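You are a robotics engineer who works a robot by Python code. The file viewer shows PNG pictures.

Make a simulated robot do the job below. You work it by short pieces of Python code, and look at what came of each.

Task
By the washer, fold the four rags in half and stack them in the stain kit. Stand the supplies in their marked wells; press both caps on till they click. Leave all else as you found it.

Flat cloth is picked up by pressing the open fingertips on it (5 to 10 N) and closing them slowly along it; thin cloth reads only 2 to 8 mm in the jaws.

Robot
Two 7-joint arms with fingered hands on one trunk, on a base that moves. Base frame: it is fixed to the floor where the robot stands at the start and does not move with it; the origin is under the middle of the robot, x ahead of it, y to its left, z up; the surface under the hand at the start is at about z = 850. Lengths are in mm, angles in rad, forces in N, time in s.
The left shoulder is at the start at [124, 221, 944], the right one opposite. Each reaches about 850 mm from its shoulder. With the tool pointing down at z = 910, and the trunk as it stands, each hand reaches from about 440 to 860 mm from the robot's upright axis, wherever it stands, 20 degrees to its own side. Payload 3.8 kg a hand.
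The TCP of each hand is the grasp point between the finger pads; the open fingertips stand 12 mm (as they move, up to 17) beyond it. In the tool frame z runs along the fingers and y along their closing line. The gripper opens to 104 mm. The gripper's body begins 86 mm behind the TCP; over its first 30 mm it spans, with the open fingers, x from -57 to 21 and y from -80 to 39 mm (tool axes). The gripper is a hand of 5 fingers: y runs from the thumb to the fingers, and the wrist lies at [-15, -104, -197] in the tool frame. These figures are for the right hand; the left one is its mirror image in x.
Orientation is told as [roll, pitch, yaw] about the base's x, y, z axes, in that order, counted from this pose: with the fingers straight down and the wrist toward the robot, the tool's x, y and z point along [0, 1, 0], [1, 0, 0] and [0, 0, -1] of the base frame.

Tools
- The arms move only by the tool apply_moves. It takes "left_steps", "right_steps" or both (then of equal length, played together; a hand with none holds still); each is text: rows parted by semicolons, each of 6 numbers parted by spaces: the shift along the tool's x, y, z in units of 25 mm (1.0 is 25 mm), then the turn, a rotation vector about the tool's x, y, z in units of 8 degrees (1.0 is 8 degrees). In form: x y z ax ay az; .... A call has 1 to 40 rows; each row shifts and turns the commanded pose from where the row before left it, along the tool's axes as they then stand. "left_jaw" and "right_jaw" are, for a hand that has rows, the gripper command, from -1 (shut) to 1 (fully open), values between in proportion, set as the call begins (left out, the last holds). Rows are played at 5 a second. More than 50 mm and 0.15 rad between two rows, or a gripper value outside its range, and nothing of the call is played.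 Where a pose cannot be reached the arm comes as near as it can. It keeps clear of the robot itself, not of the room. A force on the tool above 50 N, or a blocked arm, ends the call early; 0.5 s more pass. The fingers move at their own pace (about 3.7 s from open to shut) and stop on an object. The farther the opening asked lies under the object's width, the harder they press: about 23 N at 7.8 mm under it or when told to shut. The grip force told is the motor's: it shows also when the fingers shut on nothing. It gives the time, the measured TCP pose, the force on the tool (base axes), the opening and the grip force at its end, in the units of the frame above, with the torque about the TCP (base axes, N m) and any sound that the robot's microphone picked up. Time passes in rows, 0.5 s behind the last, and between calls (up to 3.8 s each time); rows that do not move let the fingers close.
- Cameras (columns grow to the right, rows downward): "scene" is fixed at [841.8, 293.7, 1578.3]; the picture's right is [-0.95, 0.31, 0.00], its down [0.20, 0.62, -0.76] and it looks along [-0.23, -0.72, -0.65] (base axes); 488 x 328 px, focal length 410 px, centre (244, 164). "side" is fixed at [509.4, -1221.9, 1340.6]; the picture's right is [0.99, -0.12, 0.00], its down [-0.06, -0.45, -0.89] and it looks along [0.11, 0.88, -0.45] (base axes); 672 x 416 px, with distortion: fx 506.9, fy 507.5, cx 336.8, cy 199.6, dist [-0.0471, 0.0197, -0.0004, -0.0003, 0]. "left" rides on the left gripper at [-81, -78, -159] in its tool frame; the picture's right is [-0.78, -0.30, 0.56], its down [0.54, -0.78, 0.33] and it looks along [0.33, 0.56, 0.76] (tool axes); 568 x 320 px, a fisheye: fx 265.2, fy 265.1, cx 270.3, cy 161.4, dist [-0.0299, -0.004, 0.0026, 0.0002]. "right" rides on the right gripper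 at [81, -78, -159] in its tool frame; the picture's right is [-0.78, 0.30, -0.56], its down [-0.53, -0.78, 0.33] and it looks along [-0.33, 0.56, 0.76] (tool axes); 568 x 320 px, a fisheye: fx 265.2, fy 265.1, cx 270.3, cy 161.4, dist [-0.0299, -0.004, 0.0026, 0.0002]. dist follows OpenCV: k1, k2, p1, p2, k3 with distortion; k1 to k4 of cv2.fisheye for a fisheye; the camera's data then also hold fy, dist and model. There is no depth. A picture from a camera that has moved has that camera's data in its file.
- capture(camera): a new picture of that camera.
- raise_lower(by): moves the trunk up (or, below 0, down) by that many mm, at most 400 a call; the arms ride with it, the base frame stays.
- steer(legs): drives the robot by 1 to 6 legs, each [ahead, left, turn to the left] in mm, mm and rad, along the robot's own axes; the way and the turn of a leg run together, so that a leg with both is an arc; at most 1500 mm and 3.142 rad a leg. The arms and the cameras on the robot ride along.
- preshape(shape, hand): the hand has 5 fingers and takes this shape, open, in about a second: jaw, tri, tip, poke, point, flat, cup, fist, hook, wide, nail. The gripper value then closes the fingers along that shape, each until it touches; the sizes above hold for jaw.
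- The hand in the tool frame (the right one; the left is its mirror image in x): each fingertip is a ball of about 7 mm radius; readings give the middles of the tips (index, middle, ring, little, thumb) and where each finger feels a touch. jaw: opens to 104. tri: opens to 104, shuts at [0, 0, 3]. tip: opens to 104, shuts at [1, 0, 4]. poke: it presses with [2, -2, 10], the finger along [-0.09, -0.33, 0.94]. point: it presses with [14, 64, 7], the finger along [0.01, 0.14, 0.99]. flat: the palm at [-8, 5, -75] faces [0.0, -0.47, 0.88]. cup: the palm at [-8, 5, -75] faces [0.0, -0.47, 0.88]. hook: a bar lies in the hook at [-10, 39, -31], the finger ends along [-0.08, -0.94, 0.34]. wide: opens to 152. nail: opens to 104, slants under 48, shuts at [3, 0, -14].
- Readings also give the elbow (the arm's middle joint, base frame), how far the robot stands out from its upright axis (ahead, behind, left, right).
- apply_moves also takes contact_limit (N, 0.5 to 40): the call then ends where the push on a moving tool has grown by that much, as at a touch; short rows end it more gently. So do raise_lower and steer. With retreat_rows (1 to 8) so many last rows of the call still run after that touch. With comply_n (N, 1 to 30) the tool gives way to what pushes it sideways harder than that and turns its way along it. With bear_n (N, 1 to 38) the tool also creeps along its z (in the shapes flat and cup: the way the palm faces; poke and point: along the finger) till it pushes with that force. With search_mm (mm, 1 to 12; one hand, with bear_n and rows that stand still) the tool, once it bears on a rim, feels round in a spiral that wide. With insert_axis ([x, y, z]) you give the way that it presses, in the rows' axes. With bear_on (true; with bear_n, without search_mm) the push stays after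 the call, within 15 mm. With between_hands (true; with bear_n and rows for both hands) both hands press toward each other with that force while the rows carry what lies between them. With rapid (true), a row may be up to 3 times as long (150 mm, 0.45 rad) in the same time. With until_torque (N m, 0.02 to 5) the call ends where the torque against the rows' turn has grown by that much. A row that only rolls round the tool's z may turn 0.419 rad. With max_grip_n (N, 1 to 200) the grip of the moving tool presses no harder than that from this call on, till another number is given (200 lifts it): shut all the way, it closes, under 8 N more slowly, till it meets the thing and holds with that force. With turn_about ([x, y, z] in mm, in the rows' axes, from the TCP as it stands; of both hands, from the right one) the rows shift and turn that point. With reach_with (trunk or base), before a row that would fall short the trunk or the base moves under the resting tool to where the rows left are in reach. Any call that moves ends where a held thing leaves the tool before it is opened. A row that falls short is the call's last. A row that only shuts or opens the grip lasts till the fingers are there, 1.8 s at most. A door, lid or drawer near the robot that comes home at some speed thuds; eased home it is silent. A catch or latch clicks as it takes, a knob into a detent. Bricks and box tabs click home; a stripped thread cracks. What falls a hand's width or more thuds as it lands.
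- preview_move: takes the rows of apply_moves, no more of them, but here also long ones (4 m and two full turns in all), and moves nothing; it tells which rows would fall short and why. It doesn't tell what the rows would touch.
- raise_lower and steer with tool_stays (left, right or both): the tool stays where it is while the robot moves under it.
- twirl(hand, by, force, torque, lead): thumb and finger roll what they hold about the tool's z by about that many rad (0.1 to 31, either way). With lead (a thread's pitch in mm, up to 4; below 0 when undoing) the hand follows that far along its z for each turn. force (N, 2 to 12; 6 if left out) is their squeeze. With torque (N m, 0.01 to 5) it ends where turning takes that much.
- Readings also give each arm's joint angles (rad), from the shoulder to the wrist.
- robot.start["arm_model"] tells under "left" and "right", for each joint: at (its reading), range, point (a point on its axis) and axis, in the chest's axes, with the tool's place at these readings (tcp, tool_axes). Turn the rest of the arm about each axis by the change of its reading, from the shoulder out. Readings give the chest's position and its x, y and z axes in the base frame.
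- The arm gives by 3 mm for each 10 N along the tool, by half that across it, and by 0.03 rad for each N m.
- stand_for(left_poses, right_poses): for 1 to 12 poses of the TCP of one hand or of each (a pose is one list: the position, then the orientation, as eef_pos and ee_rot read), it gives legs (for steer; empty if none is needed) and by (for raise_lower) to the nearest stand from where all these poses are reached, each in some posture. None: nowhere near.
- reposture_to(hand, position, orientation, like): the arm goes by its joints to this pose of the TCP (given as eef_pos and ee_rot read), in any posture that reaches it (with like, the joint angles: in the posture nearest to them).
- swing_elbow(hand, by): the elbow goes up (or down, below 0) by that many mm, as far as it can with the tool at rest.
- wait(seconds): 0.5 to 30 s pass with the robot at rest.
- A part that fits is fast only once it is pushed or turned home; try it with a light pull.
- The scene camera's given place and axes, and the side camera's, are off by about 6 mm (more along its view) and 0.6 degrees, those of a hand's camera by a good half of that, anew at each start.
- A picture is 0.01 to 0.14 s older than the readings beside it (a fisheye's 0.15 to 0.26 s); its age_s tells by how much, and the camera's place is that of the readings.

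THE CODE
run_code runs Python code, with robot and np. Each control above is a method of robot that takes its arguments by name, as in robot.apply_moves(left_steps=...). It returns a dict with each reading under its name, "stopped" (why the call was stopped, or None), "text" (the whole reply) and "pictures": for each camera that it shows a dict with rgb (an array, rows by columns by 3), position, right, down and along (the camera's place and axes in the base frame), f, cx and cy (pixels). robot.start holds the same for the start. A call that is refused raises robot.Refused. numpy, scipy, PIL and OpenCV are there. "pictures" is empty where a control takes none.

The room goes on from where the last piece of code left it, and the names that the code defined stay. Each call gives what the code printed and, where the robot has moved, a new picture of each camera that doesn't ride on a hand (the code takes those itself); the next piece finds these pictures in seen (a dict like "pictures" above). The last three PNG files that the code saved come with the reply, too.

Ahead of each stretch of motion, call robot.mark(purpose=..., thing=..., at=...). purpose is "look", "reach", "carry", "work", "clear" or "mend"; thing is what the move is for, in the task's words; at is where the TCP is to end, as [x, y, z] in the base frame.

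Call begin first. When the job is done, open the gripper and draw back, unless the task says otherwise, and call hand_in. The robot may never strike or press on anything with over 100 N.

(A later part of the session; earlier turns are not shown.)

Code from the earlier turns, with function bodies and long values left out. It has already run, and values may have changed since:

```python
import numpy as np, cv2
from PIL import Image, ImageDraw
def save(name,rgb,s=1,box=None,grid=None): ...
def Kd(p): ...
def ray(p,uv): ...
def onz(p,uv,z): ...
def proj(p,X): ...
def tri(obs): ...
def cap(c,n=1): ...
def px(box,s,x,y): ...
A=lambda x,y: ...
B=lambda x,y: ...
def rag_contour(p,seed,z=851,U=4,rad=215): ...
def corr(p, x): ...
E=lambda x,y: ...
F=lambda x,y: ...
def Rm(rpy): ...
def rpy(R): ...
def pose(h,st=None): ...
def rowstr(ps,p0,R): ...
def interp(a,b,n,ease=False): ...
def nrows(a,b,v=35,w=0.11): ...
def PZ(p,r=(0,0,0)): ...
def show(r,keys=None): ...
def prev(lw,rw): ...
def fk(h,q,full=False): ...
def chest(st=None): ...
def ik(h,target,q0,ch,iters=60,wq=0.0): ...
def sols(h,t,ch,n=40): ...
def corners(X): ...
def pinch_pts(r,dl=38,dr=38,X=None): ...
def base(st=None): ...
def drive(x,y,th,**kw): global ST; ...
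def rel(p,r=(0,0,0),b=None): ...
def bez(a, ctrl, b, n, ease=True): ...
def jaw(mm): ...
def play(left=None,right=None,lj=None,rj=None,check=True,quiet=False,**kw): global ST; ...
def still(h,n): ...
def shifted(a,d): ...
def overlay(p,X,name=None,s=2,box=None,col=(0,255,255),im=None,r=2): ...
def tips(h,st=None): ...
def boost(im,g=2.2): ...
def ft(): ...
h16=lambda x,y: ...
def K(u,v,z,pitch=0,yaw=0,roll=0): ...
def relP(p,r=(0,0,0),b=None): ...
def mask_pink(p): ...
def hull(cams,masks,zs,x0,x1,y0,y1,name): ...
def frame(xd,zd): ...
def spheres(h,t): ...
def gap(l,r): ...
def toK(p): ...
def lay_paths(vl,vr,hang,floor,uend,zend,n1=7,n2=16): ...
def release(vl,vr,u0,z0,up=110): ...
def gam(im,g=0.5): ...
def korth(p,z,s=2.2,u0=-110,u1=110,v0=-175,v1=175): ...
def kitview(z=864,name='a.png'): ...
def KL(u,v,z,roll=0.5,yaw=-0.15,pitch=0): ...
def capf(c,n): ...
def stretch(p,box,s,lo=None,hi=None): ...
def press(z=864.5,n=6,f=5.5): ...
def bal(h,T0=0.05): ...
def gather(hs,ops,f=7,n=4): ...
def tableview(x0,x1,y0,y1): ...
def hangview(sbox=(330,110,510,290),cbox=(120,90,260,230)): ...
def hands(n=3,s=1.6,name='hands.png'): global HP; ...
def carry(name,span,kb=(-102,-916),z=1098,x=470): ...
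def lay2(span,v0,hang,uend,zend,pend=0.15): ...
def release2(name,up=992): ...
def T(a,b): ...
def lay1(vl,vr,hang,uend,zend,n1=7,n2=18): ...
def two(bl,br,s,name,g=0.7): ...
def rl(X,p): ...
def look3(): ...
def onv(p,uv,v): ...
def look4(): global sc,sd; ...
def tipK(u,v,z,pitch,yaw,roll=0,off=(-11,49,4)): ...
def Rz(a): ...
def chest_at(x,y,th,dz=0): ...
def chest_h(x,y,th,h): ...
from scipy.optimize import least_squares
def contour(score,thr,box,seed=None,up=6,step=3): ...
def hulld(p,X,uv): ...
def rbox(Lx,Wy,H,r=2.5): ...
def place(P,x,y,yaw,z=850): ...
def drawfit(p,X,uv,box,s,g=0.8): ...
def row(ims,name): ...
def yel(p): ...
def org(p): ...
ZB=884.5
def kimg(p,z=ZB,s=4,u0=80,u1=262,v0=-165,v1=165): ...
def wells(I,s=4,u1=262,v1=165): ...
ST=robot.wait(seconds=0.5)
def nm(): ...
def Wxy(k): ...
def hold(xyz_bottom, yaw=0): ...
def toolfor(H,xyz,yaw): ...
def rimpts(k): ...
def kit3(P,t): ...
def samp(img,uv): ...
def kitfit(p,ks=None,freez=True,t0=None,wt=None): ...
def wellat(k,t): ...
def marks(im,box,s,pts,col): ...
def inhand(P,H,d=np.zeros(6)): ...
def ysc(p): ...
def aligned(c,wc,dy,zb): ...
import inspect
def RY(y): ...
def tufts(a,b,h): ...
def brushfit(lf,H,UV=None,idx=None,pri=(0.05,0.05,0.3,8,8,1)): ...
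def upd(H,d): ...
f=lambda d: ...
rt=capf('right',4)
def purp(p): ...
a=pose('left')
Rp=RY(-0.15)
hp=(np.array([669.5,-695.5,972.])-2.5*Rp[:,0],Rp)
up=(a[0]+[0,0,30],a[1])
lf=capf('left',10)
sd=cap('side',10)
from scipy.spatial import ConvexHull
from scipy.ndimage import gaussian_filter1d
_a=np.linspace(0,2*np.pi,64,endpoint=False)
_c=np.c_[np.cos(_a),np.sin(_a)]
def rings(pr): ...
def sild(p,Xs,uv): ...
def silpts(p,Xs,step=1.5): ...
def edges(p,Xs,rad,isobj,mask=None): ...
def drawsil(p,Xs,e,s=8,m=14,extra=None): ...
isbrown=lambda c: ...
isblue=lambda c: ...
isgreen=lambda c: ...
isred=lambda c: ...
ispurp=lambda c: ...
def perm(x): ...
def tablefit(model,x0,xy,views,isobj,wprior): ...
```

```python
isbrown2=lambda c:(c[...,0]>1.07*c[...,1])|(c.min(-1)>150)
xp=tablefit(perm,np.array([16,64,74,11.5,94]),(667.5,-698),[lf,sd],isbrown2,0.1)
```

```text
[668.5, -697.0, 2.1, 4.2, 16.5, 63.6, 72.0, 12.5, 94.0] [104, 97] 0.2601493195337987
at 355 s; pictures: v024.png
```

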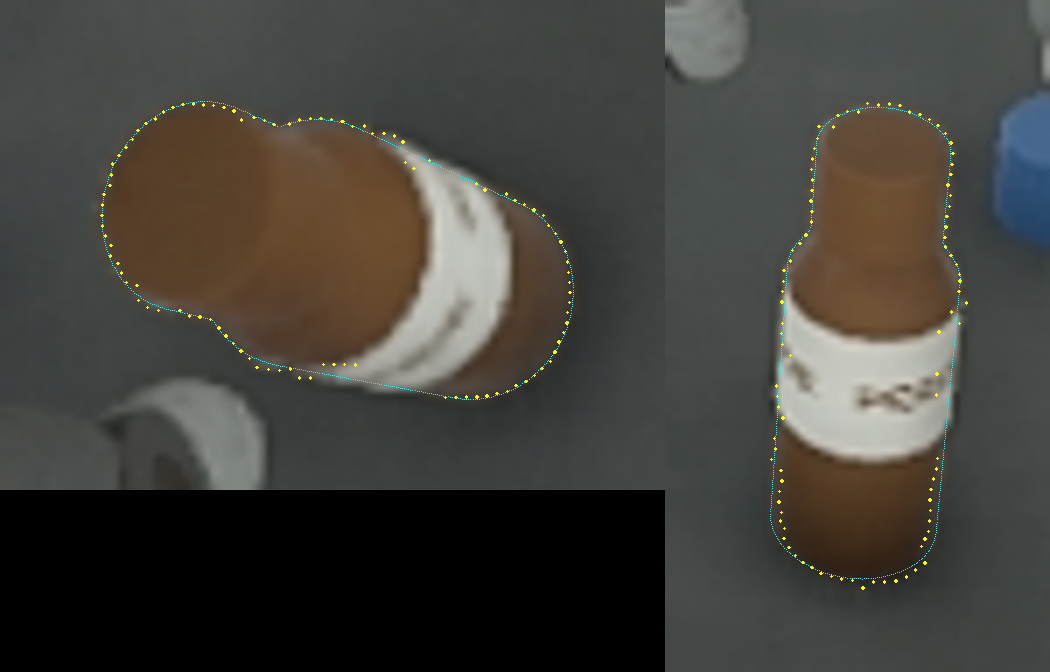

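```python
gp=(np.array([xp[0],xp[1],905.])-2.0*Rp[:,0],Rp)
robot.mark(purpose='reach',thing='peroxide',at=[float(v) for v in gp[0]])
play(left=interp(pose('left'),gp,6,ease=True),lj=jaw(46),contact_limit=4)
if ST['stopped'] is None:
    play(left=[gp]*7,lj=jaw(20),max_grip_n=15)
    print(ST['left_touch'],ST['left_fingertips'])
lf=capf('left',10)
MP=perm(xp[4:])
def ih(M,H,d=np.zeros(6)): return [inhand(P,H,d)[0] for P in M]
H=hold((xp[0],xp[1],850),0)
drawsil(lf,ih(MP,H),None,8,30).save(nm())
```

```text
t 357.8 stopped: None
left [667.9, -699.1, 905.5] [0.002, -0.004, -0.152] F [0.4, -0.2, 0.6] T [0.06, 0.12, 0.0] w 46.5 g 0.0 q [0.92, 1.571, -0.827, 1.93, 1.07, -1.031, 0.852] el [329.0, -440.9, 1124.8]
{"left joints allow a turn about the tool's z of": [3.142, -2.618], 'trunk travel left (down, up)': [-207.0, 250.0], 'robot x, y, heading': [12.9, -856.0, -0.496], 'stands out': [580.0, 380.0, 570.0, 570.0], 'chest position': [24.5, -860.0, 1133.8]}
t 359.2 stopped: None
left [669.0, -698.7, 905.2] [0.002, -0.004, -0.152] F [0.2, 0.0, 0.5] T [0.01, 0.06, 0.02] w 26.4 g 15.3 q [0.92, 1.567, -0.827, 1.923, 1.072, -1.031, 0.846] el [328.8, -442.0, 1125.1]
{'left_mean force': [0.03, -0.05, 0.51], 'left_touch': [[-5.2, 16.1, 4.1], [8.7, 16.2, 4.5], None, None, [-0.6, -14.6, 3.2]], 'right_mean force': [0.15, -0.26, 0.66], "left joints allow a turn about the tool's z of": [3.142, -2.618], 'trunk travel left (down, up)': [-207.0, 250.0], 'robot x, y, heading': [13.0, -856.0, -0.496], 'stands out': [580.0, 380.0, 570.0, 570.0], 'chest position': [24.5, -860.0, 1133.9]}
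[[-5.2, 16.1, 4.1], [8.7, 16.2, 4.5], None, None, [-0.6, -14.6, 3.2]] [[-5.6, 21.1, 4.4], [10.7, 21.3, 3.5], [27.1, 16.0, 0.2], [43.4, 17.2, -12.1], [0.0, -20.5, 1.6]]
at 359 s; pictures: scene, side, v025.png
```

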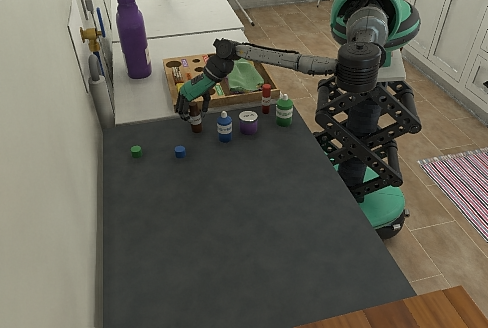

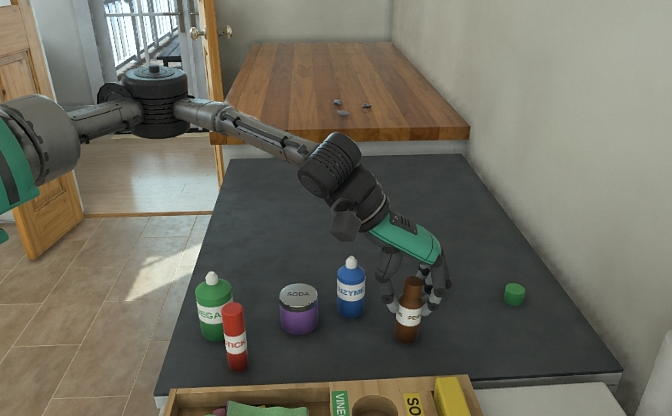

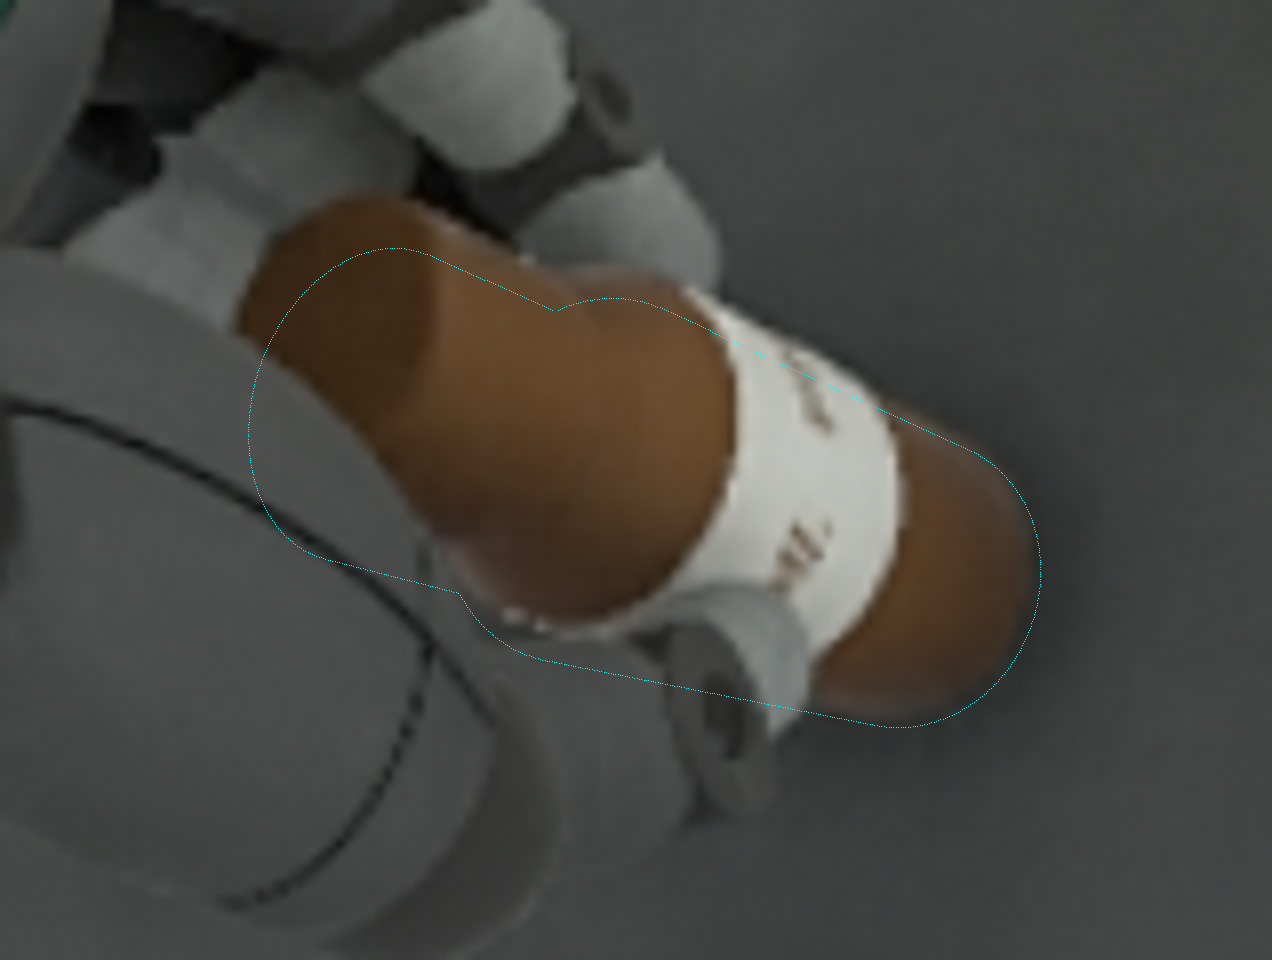

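```python
def touchc():
    T=np.array([q for q in [ST['left_touch'][i] for i in (0,1,4)] if q is not None]); 
    r=least_squares(lambda x:np.linalg.norm(T[:,:2]-x[:2],axis=1)-x[2],[2,0,15]); return r.x
def handfit(p,M,H,isobj,mask=None,rads=(8,5,3,2.5),wz=1.0,tc=None,s=7,extra=None):
    d=np.zeros(6)
    for rad in rads:
        e=edges(p,ih(M,H,d),rad,isobj,mask)
        def f(v):
            dd=np.r_[v,0]; r=[sild(p,ih(M,H,dd),e),[v[2]*wz,v[3]*3,v[4]*3]]
            if tc is not None:
                H2=upd(H,dd); ax=H2[1][:,2]; c=H2[0]+ax*(3.5-H2[0][2])/ax[2]; r.append((c[:2]-tc[:2])*0.3)
            return np.concatenate(r)
        r=least_squares(f,d[:5],loss='cauchy',f_scale=0.6 if rad<5 else 2,x_scale=[1,1,1,.02,.02]); d=np.r_[r.x,0]
    H2=upd(H,d); ax=H2[1][:,2]; cc=H2[0]+ax*(3.5-H2[0][2])/ax[2]
    _,c,Ro=inhand(M[0],H2)
    print('d',np.round(d,3).tolist(),'n',len(e),'res %.2f'%np.median(abs(r.fun)),'bottom',np.round(c,1),'axis',np.round(Ro[:,2],3).tolist(),'at tips',np.round(cc,1))
    drawsil(p,ih(M,H2),e,s,22,extra).save(nm())
    return H2
print(touchc())
isb3=lambda c:(c[...,0]>1.07*c[...,1])|(c.min(-1)>165)
H2=handfit(lf,MP,H,isb3,tc=touchc())
```

```text
[ 1.86  1.46 16.25]
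d [0.453, 1.248, 0.032, -0.001, 0.06, 0.0] n 106 res 0.27 bottom [ 669.8 -696.8  850. ] axis [0.06, 0.001, 0.998] at tips [2.5 3.6 3.5]
at 359 s; pictures: v026.png
```

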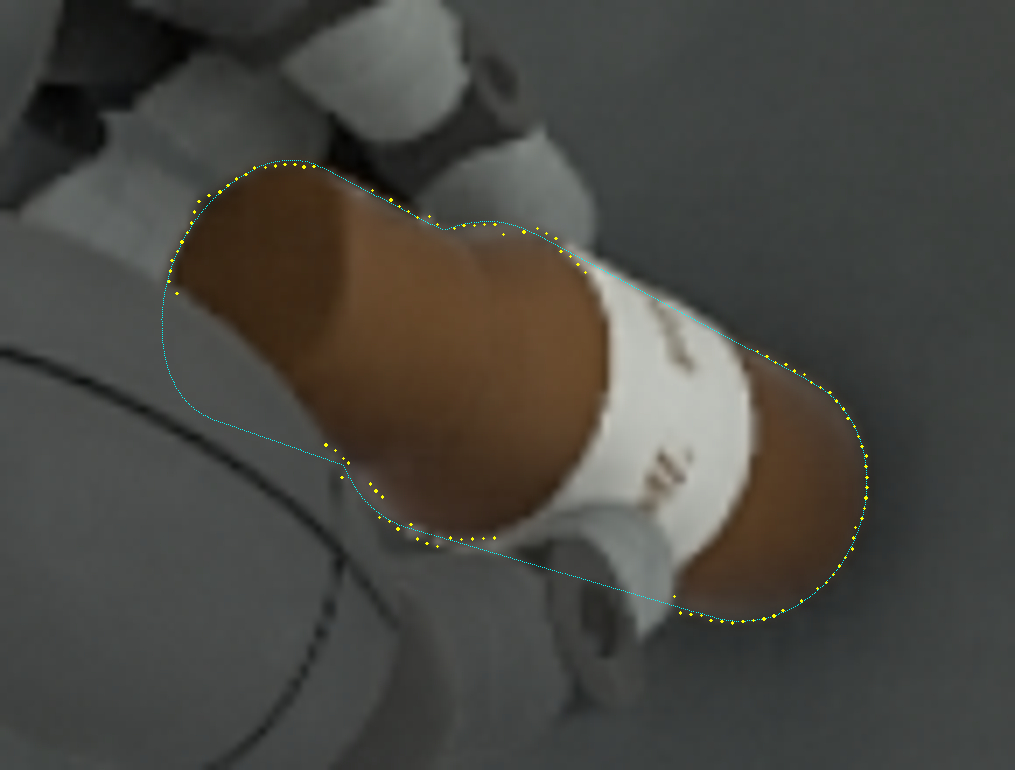

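```python
H=H2
tg=toolfor(H,(*Wxy('PER'),ZB+10),-0.15)
a=pose('left'); print(tg[0],rpy(tg[1]))
P=bez(a,[a[0]+[0,0,100],np.r_[(a[0][:2]+tg[0][:2])/2,1005],tg[0]+[3,8,50]],tg,16)+[tg]*4
robot.mark(purpose='carry',thing='peroxide',at=[float(v) for v in tg[0]])
play(left=P)
lf=capf('left',10); t=kitfit(lf,wt={'PER':1})
print(wellat('PER',t),ST['left_touch'],touchc())
drawsil(lf,ih(MP,H),None,7,30,kitfit.q).save(nm())
save(nm(),gam(lf['rgb'],0.8),2)
```

```text
[  581.7  -1007.15   949.57] [ 0.01 -0.06 -0.3 ]
t 363.3 stopped: None
left [582.2, -1007.9, 950.2] [0.008, -0.061, -0.3] F [0.0, -0.1, -0.3] T [0.02, 0.03, 0.01] w 26.1 g 14.9 q [1.29, 0.67, -1.012, 1.874, 0.635, -1.648, 1.105] el [440.9, -649.8, 1037.0]
{'left_mean force': [0.04, -0.09, -0.32], 'left_touch': [[-5.5, 16.0, 4.0], [8.8, 16.1, 4.0], None, None, [-0.1, -15.5, 3.1]], 'right_mean force': [0.12, -0.14, 0.74], "left joints allow a turn about the tool's z of": [2.793, -2.269], 'trunk travel left (down, up)': [-207.0, 250.0], 'robot x, y, heading': [12.9, -856.0, -0.496], 'stands out': [630.0, 380.0, 460.0, 570.0], 'chest position': [24.6, -860.2, 1133.7]}
kit [-0.78  2.32 -0.   -0.88] n {'VIN': 31, 'ENZ': 30, 'PER': 16, 'STK': 38, 'SOAP': 5, 'BRU': 0, 'SODA': 42} res 0.09
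[  585.43 -1003.42   883.62] [[-5.5, 16.0, 4.0], [8.8, 16.1, 4.0], None, None, [-0.1, -15.5, 3.1]] [ 1.76  1.03 16.63]
at 363 s; pictures: scene, side, v027.png, v028.png
```

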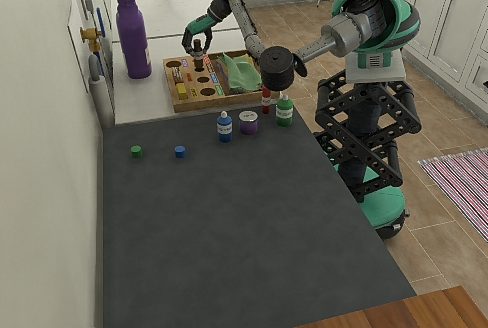

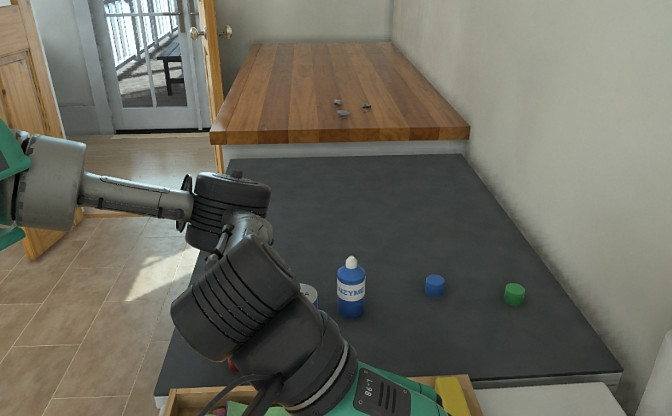

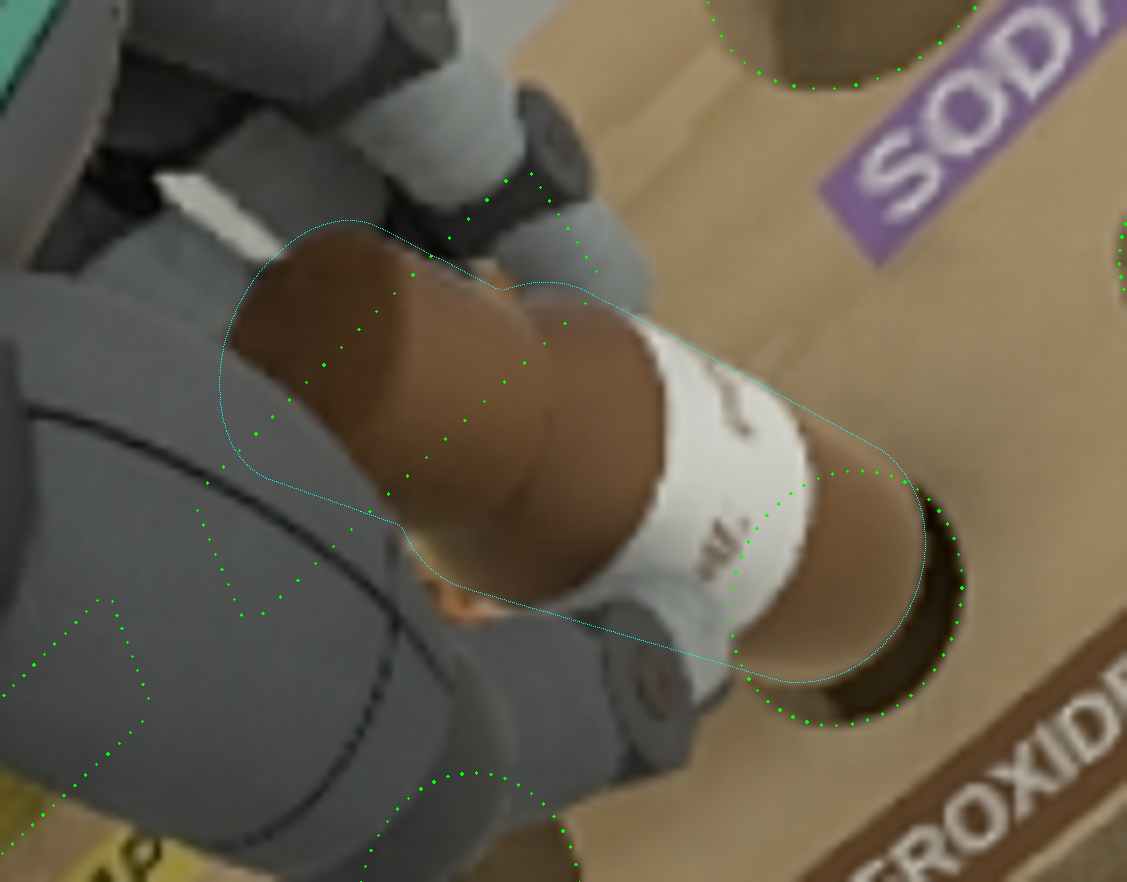

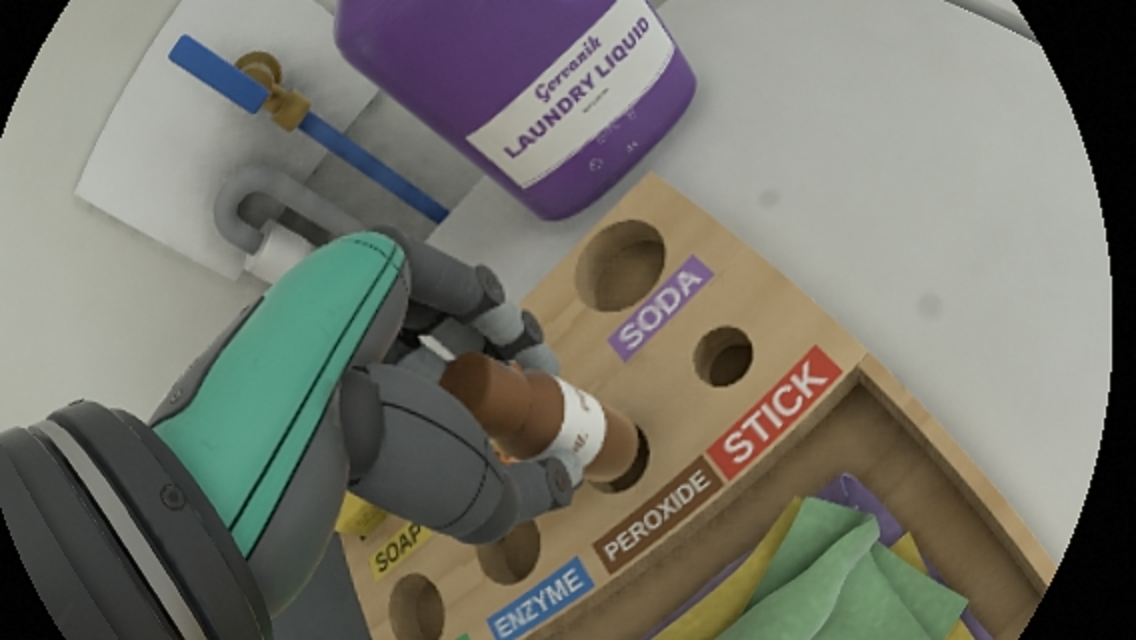

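```python
def insert(H,wc,thing,zb=856.5,cl=3,z1=ZB+5,yaw=None):
    _,c,Ro=inhand(np.zeros((1,3)),H); y=np.arctan2(Ro[1,0],Ro[0,0]) if yaw is None else yaw
    g1=toolfor(H,(wc[0],wc[1],z1),y); g2=toolfor(H,(wc[0],wc[1],zb),y)
    print('from',np.round(c,1),'to',np.round(wc,1))
    robot.mark(purpose='carry',thing=thing,at=[float(v) for v in g2[0]])
    play(left=interp(pose('left'),g1,2)+[g1]+interp(g1,g2,8),contact_limit=cl)
    print('bottom',np.round(inhand(np.zeros((1,3)),H)[1],1),ST['left_touch'])
H=upd(H,np.array([0,-0.3,0,0,0,0]))
insert(H,wellat('PER',t),'peroxide')
lf=capf('left',6); drawsil(lf,ih(MP,H),None,6,30).save(nm())
```

```text
from [  586.1 -1006.7   895.1] to [  585.4 -1003.4   883.6]
t 366.3 stopped: stopped in row 11 (left hand): the force on the tool changed by as much as was asked; the commanded pose now lies on the row's line, as far along as the tool got
left [581.1, -1005.2, 915.6] [0.008, -0.061, -0.3] F [0.2, -0.1, 1.1] T [0.03, 0.05, 0.02] w 26.1 g 15.1 q [1.244, 0.696, -1.058, 1.885, 0.597, -1.583, 1.141] el [437.1, -641.1, 1025.8]
{'left_touch': [[-4.7, 15.5, 4.6], [9.0, 16.4, 3.8], None, None, [-0.3, -14.9, 2.7]], "left joints allow a turn about the tool's z of": [3.491, -2.269], 'trunk travel left (down, up)': [-207.0, 250.0], 'robot x, y, heading': [13.0, -856.0, -0.496], 'stands out': [630.0, 380.0, 460.0, 570.0], 'chest position': [25.0, -860.2, 1132.8], 'stopped in row 11 (left hand)': "the force on the tool changed by as much as was asked; the commanded pose now lies on the row's line, as far along as the tool got"}
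bottom [  585.  -1004.    860.5] [[-4.7, 15.5, 4.6], [9.0, 16.4, 3.8], None, None, [-0.3, -14.9, 2.7]]
at 366 s; pictures: scene, side, v029.png
```

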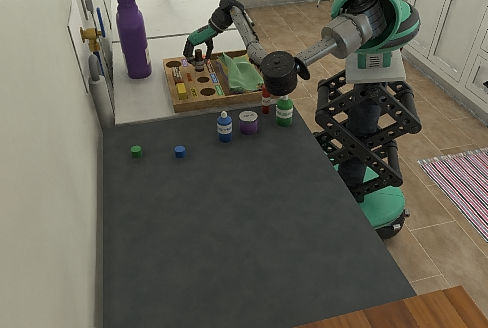

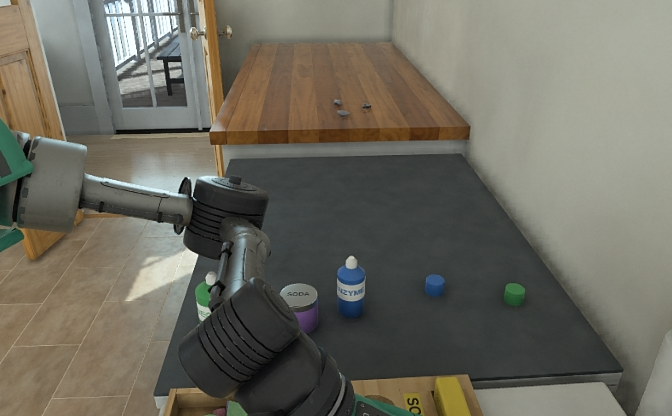

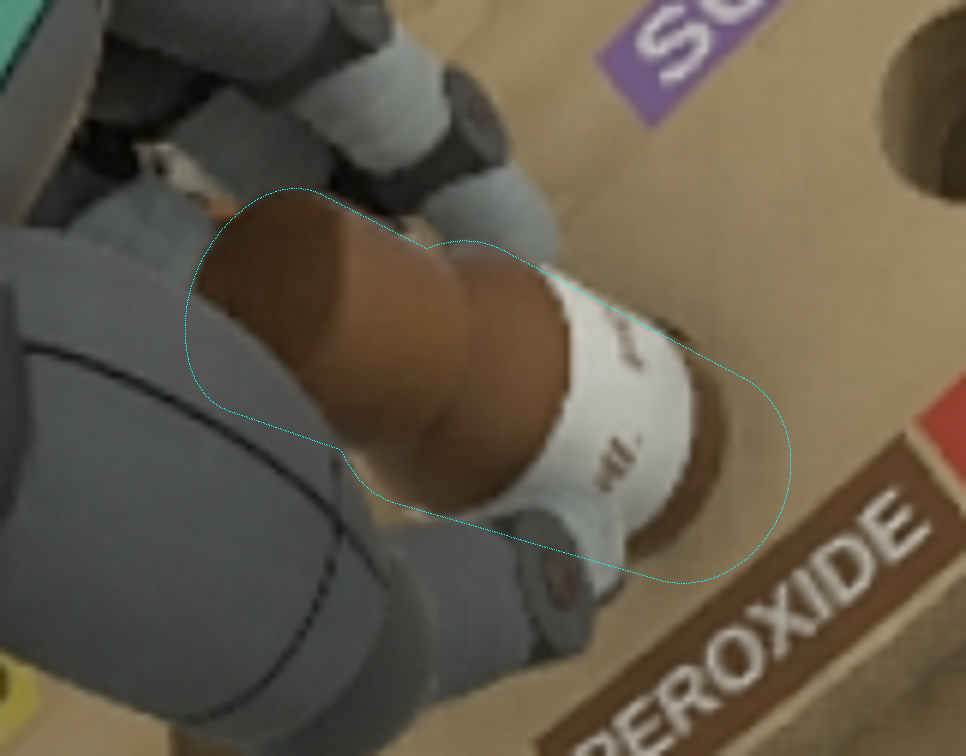

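```python
a=pose('left'); Re=RY(-0.1)
he=(np.array([602.5,-631.5,974.])-2.0*Re[:,0],Re)
up=(a[0]+[0,0,56],a[1])
ge=(he[0]-[0,0,68],Re)
P2=bez(up,[up[0]+[0,15,35],he[0]+[0,-70,25]],he,15)+[he]*4
rows=rowstr(a,interp(a,up,3)+P2[:-4]+interp(he,ge,3)) if 'a' in inspect.signature(rowstr).parameters and False else None
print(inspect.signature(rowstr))
```

```text
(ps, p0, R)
at 366 s; pictures: none, as the robot has not moved
```

```python
def prev(ps): 
    a=pose('left'); print(robot.preview_move(left_steps=rowstr(ps,*a))['text'][:600])
we=(np.r_[Wxy('ENZ'),915.],RY(-0.3))
prev(interp(a,up,2)+P2[:-4]+interp(he,ge,2)+[he]+interp(he,(we[0]+[0,0,50],we[1]),8)+[we])
```

```text
every row is in reach
left fingertips at the last pose, as now bent (base frame): [[609.0, -942.0, 911.0], [614.0, -925.0, 911.0], [614.0, -909.0, 915.0], [620.0, -894.0, 927.0], [572.0, -924.0, 912.0]]
at 366 s; pictures: scene, side
```

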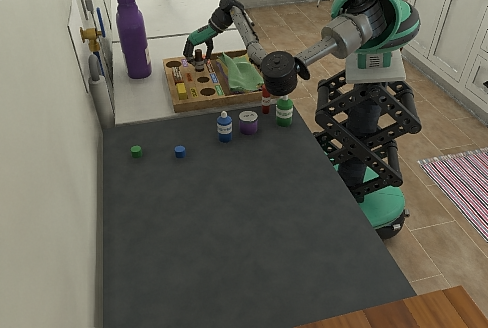

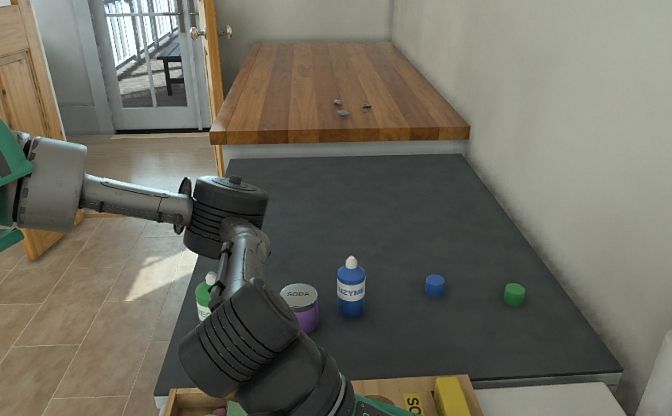

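```python
robot.mark(purpose='clear',thing='peroxide',at=[float(v) for v in up[0]])
play(left=still('left',3)+interp(a,up,3),lj=jaw(50),quiet=True)
robot.mark(purpose='reach',thing='enzyme',at=[float(v) for v in he[0]])
play(left=P2,lj=jaw(60))
lf=capf('left',10); sd=cap('side',10)
save(nm(),gam(lf['rgb'],0.8),2)
def botm(x): # R,hs,hn,rn,hc,rt,top
    return [rings([(x[0]-1.5,0),(x[0],1.5),(x[0],x[1]),(x[3]+1,x[2])]),rings([(x[3],x[2]),(x[3],x[4]),(x[5],x[6])])]
isblue2=lambda c:(c[...,2]>1.16*c[...,0])|(c.min(-1)>135)
xe=tablefit(botm,np.array([19.5,68,78,8,88,3,96]),(602.5,-631.5),[lf,sd],isblue2,0.05)
```

```text
t 373.2 stopped: None
left [602.1, -632.6, 975.5] [0.004, -0.002, -0.099] F [0.0, -0.2, 0.4] T [0.03, 0.04, 0.02] w 58.2 g 0.1 q [1.07, 1.993, -0.909, 2.159, 1.354, -0.967, 0.799] el [236.9, -409.8, 1202.0]
{'left_mean force': [0.07, -0.17, 0.45], 'right_mean force': [-0.04, -0.13, 0.79], "left joints allow a turn about the tool's z of": [2.269, -1.047], 'trunk travel left (down, up)': [-207.0, 250.0], 'robot x, y, heading': [12.9, -856.0, -0.496], 'stands out': [580.0, 380.0, 560.0, 570.0], 'chest position': [25.0, -860.1, 1132.7]}
[602.0, -630.5, 1.6, 4.5, 20.3, 67.1, 79.1, 7.9, 87.1, 4.9, 92.5] [61, 75] 0.09592630017982628
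at 373 s; pictures: scene, side, v030.png, v031.png
```

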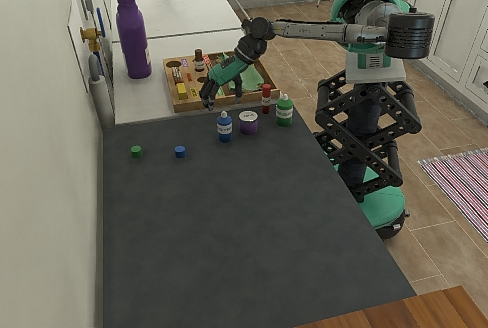

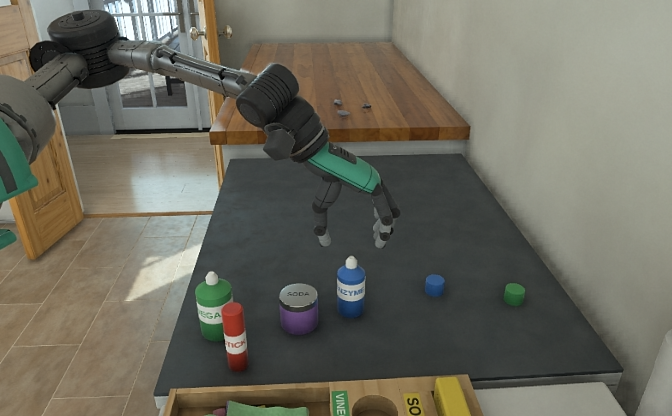

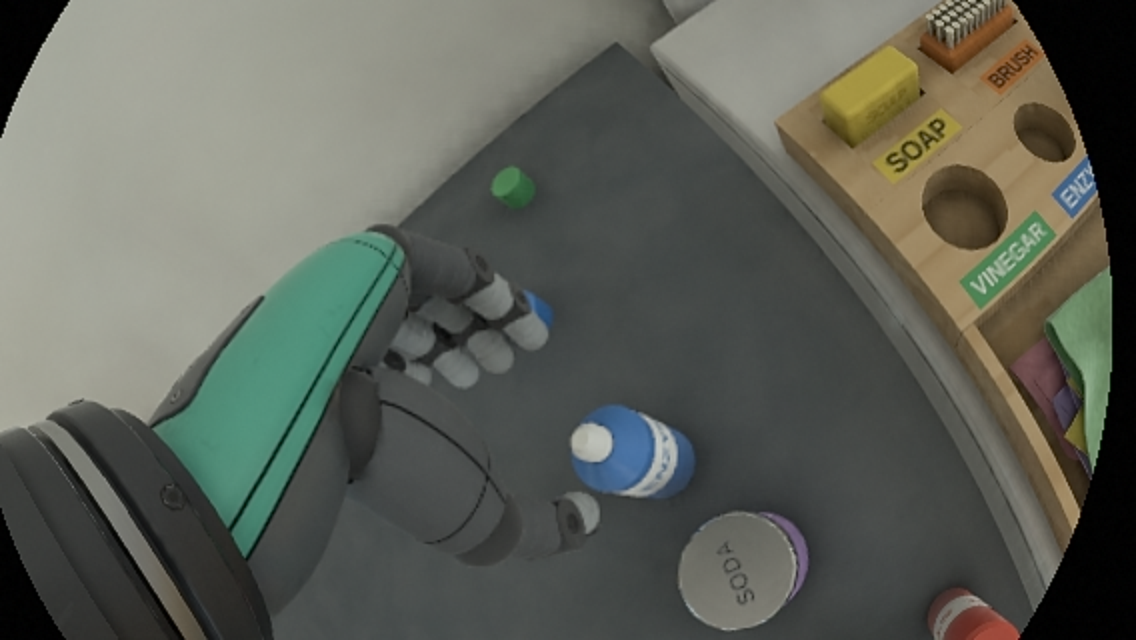

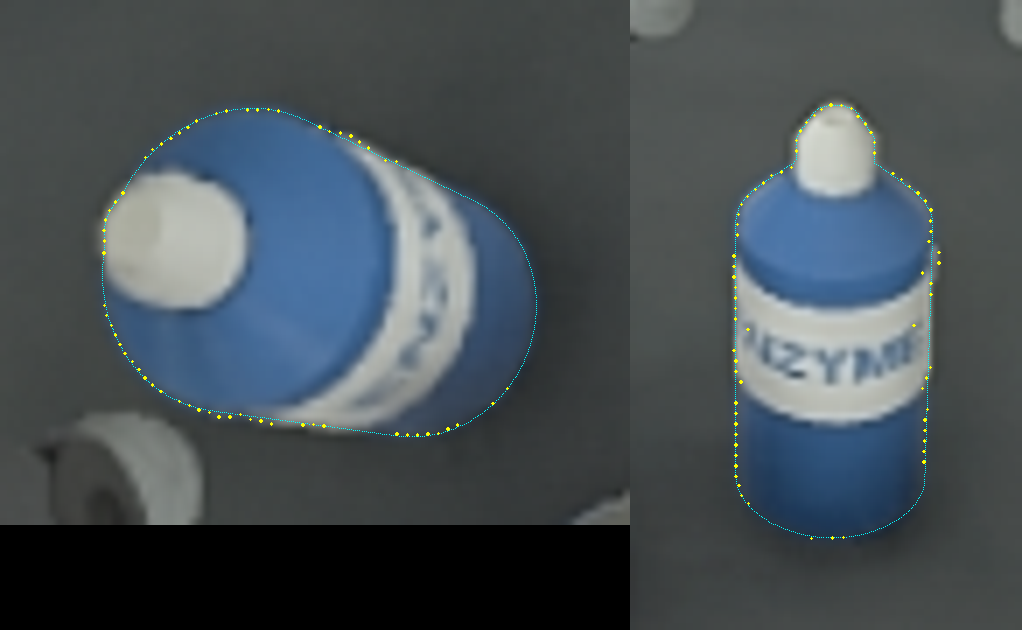

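```python
ge=(np.array([xe[0],xe[1],909.])-2.3*Re[:,0]-2.5*Re[:,1],Re)
robot.mark(purpose='reach',thing='enzyme',at=[float(v) for v in ge[0]])
play(left=interp(pose('left'),ge,6,ease=True),lj=jaw(53),contact_limit=4)
if ST['stopped'] is None:
    play(left=[ge]*7,lj=jaw(27),max_grip_n=15)
    print(ST['left_touch'],ST['left_fingertips'],touchc())
lf=capf('left',10)
ME=botm(xe[4:]); H=hold((xe[0],xe[1],850),0)
isblue3=lambda c:(c[...,2]>1.22*c[...,0])|(c.min(-1)>160)
H2=handfit(lf,ME,H,isblue3,tc=touchc()+[0.5,1.5,0])
```

```text
t 376.5 stopped: None
left [599.1, -632.4, 908.2] [0.002, 0.0, -0.097] F [0.0, -0.3, 0.5] T [0.05, 0.04, 0.02] w 53.1 g 0.1 q [0.998, 1.967, -1.052, 2.178, 1.157, -0.817, 0.941] el [248.1, -412.1, 1197.0]
{"left joints allow a turn about the tool's z of": [3.491, -1.396], 'trunk travel left (down, up)': [-207.0, 250.0], 'robot x, y, heading': [12.9, -856.0, -0.496], 'stands out': [580.0, 380.0, 560.0, 570.0], 'chest position': [25.0, -860.1, 1132.7]}
t 377.9 stopped: None
left [599.7, -632.8, 910.1] [-0.005, 0.0, -0.106] F [0.2, -0.3, 1.6] T [0.03, 0.01, 0.02] w 33.3 g 10.2 q [1.002, 1.972, -1.052, 2.173, 1.178, -0.806, 0.918] el [247.1, -412.1, 1197.9]
{'left_mean force': [0.12, -0.26, 0.77], 'left_touch': [[-3.7, 20.1, 4.5], [10.3, 19.8, 4.6], None, None, [0.7, -18.2, 3.7]], 'right_mean force': [-0.03, -0.15, 0.85], "left joints allow a turn about the tool's z of": [3.491, -1.396], 'trunk travel left (down, up)': [-207.0, 250.0], 'robot x, y, heading': [12.9, -856.0, -0.496], 'stands out': [580.0, 380.0, 560.0, 570.0], 'chest position': [24.9, -860.2, 1132.7]}
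[[-3.7, 20.1, 4.5], [10.3, 19.8, 4.6], None, None, [0.7, -18.2, 3.7]] [[-6.5, 23.7, 3.7], [10.9, 25.0, 3.9], [27.1, 18.7, -0.7], [42.2, 21.3, -12.1], [0.0, -23.9, 2.5]] [ 2.9   1.46 19.78]
d [1.345, 2.351, 4.092, -0.012, 0.005, 0.0] n 93 res 0.29 bottom [ 604.5 -629.4  845.9] axis [0.005, 0.012, 1.0] at tips [4.7 4.6 3.5]
at 378 s; pictures: scene, side, v032.png
```

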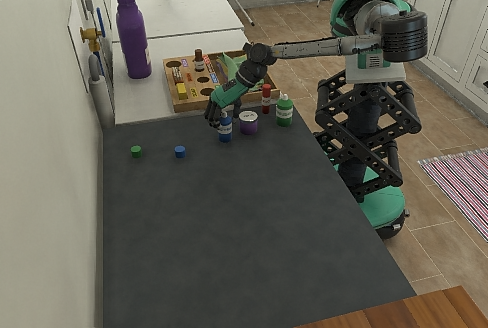

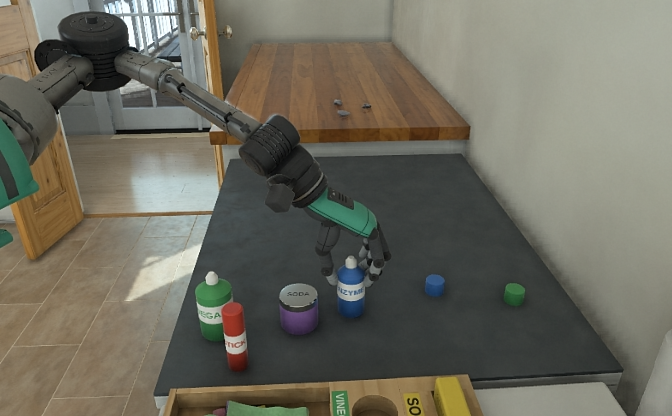

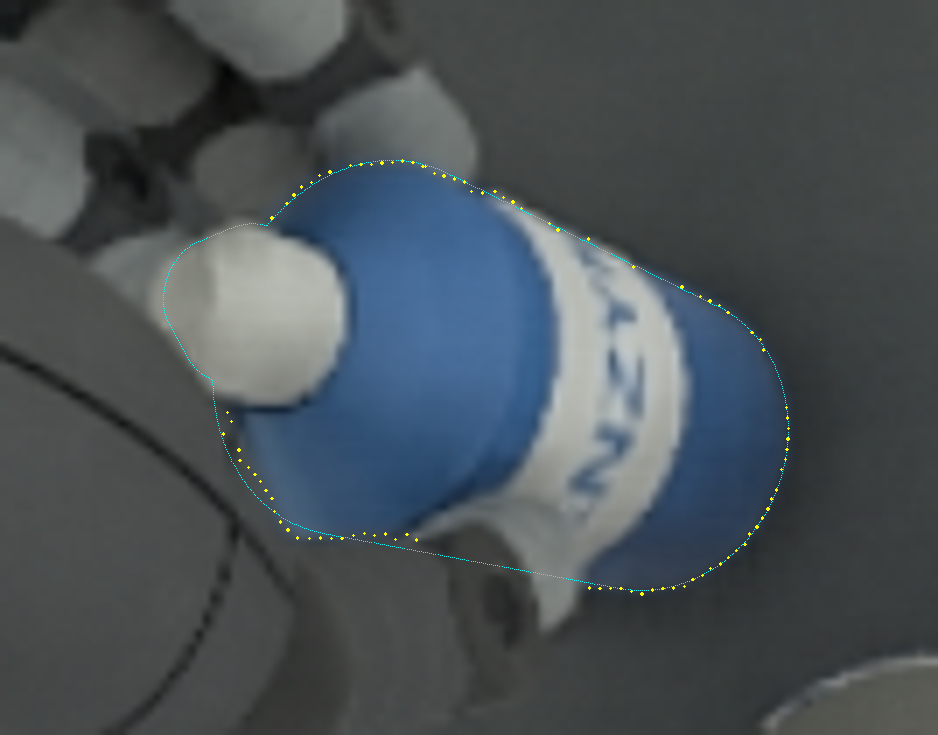

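```python
xe2=xe.copy(); xe2[4]=19.8; xe2[10]=93.5; ME=botm(xe2[4:])
H=handfit(lf,ME,H,isblue3,tc=touchc()+[0.3,1.5,0],wz=15)
tg=toolfor(H,(*(Wxy('ENZ')+[-0.7,1.7]),ZB+10),-0.2)
a=pose('left'); print(tg[0],rpy(tg[1]))
P=[a]+bez(a,[a[0]+[0,0,100],np.r_[(a[0][:2]+tg[0][:2])/2+[8,0],1005],tg[0]+[0,15,45]],tg,16)+[tg]*4
robot.mark(purpose='carry',thing='enzyme',at=[float(v) for v in tg[0]])
play(left=P,lj=jaw(22))
lf=capf('left',10); t=kitfit(lf,ks=['VIN','ENZ','STK','SODA'],wt={'ENZ':1})
print(wellat('ENZ',t),ST['left_touch'],touchc())
H2=handfit(lf,ME,H,isblue3,tc=touchc()+[0.3,1.5,0],wz=15,extra=kitfit.q)
```

```text
d [-0.251, 0.855, 0.002, 0.001, -0.012, 0.0] n 90 res 0.25 bottom [ 602.8 -630.8  850. ] axis [-0.012, -0.001, 1.0] at tips [2.2 2.2 3.5]
[ 587.24 -930.25  954.64] [-0.01  0.01 -0.31]
t 382.3 stopped: None
left [587.3, -930.8, 953.1] [-0.005, 0.017, -0.3] F [0.0, -0.1, -0.4] T [0.03, 0.04, 0.0] w 31.8 g 14.8 q [1.206, 0.897, -0.881, 1.991, 0.808, -1.621, 1.023] el [425.9, -583.0, 1043.1]
{'left_mean force': [0.09, -0.23, -0.36], 'left_touch': [[-4.8, 19.8, 3.8], [10.1, 19.9, 4.1], None, None, [1.0, -16.9, 3.2]], 'right_mean force': [0.04, -0.14, 0.77], "left joints allow a turn about the tool's z of": [3.491, -2.269], 'trunk travel left (down, up)': [-207.0, 250.0], 'robot x, y, heading': [12.9, -856.0, -0.496], 'stands out': [610.0, 380.0, 510.0, 570.0], 'chest position': [24.9, -860.2, 1133.4]}
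kit [-0.57  1.66  0.   -0.51] n {'VIN': 21, 'ENZ': 7, 'STK': 40, 'SODA': 42} res 0.08
[ 590.16 -928.9   883.99] [[-4.8, 19.8, 3.8], [10.1, 19.9, 4.1], None, None, [1.0, -16.9, 3.2]] [ 2.77  2.19 19.17]
d [5.529, 1.787, 0.003, 0.082, -0.033, 0.0] n 70 res 0.56 bottom [ 593.1 -924.4  892.9] axis [-0.044, -0.078, 0.996] at tips [2.9 2.6 3.5]
at 382 s; pictures: scene, side, v033.png, v034.png
```

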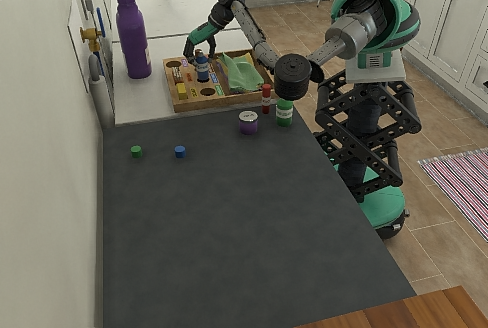

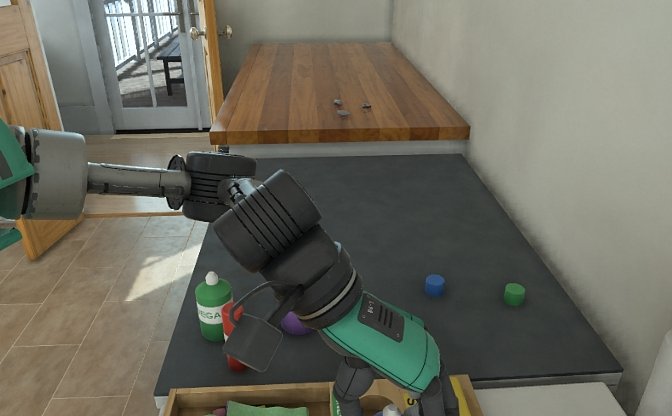

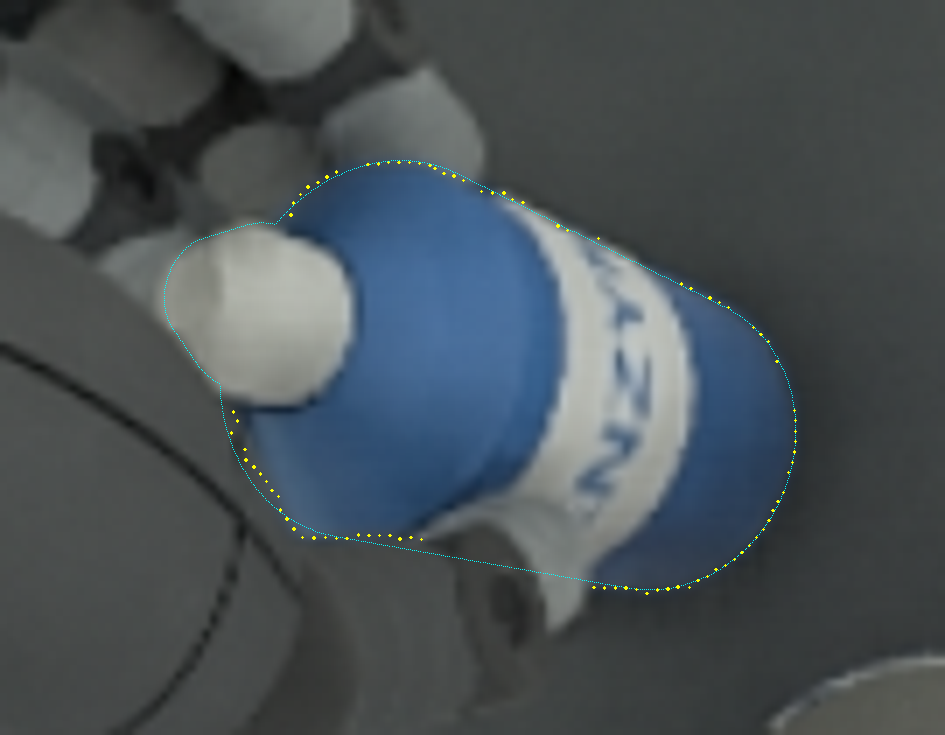

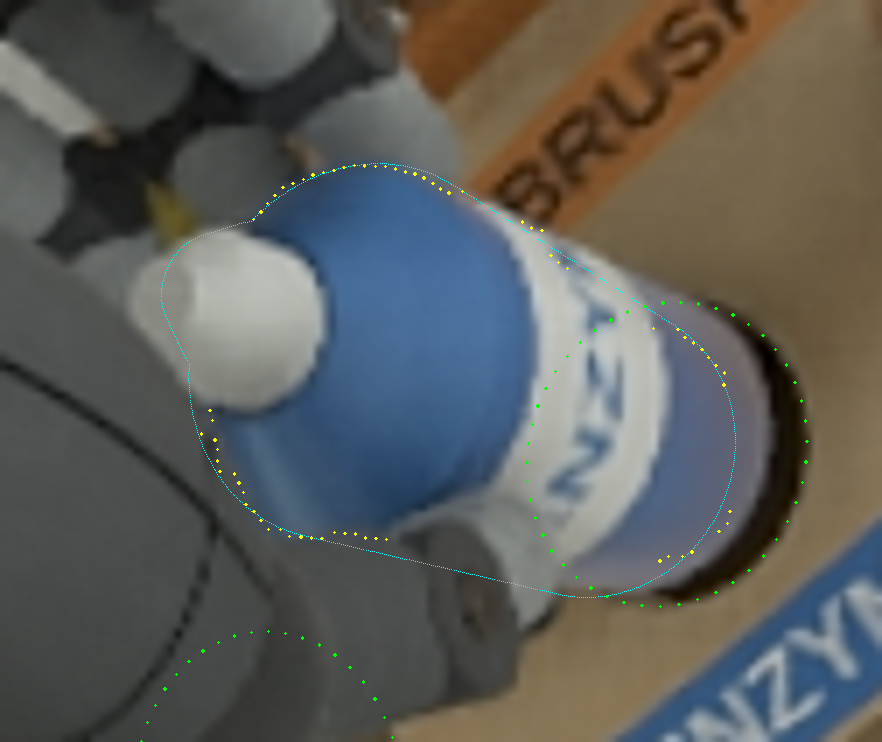

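```python
isblue4=lambda c:((c[...,2]>0.88*c[...,0])&(c[...,2]>55))
H2=handfit(lf,ME,H,isblue4,mask=lambda e:e[:,0]>292,tc=touchc()+[0.3,1.0,0],wz=15,extra=kitfit.q,rads=(3,2.5))
drawsil(lf,ih(ME,H),None,7,22,kitfit.q).save(nm())
```

```text
d [-0.331, -0.135, -0.001, -0.018, 0.032, 0.0] n 59 res 0.13 bottom [ 589.5 -929.4  893. ] axis [0.039, 0.007, 0.999] at tips [3.  3.8 3.5]
at 382 s; pictures: v035.png, v036.png
```

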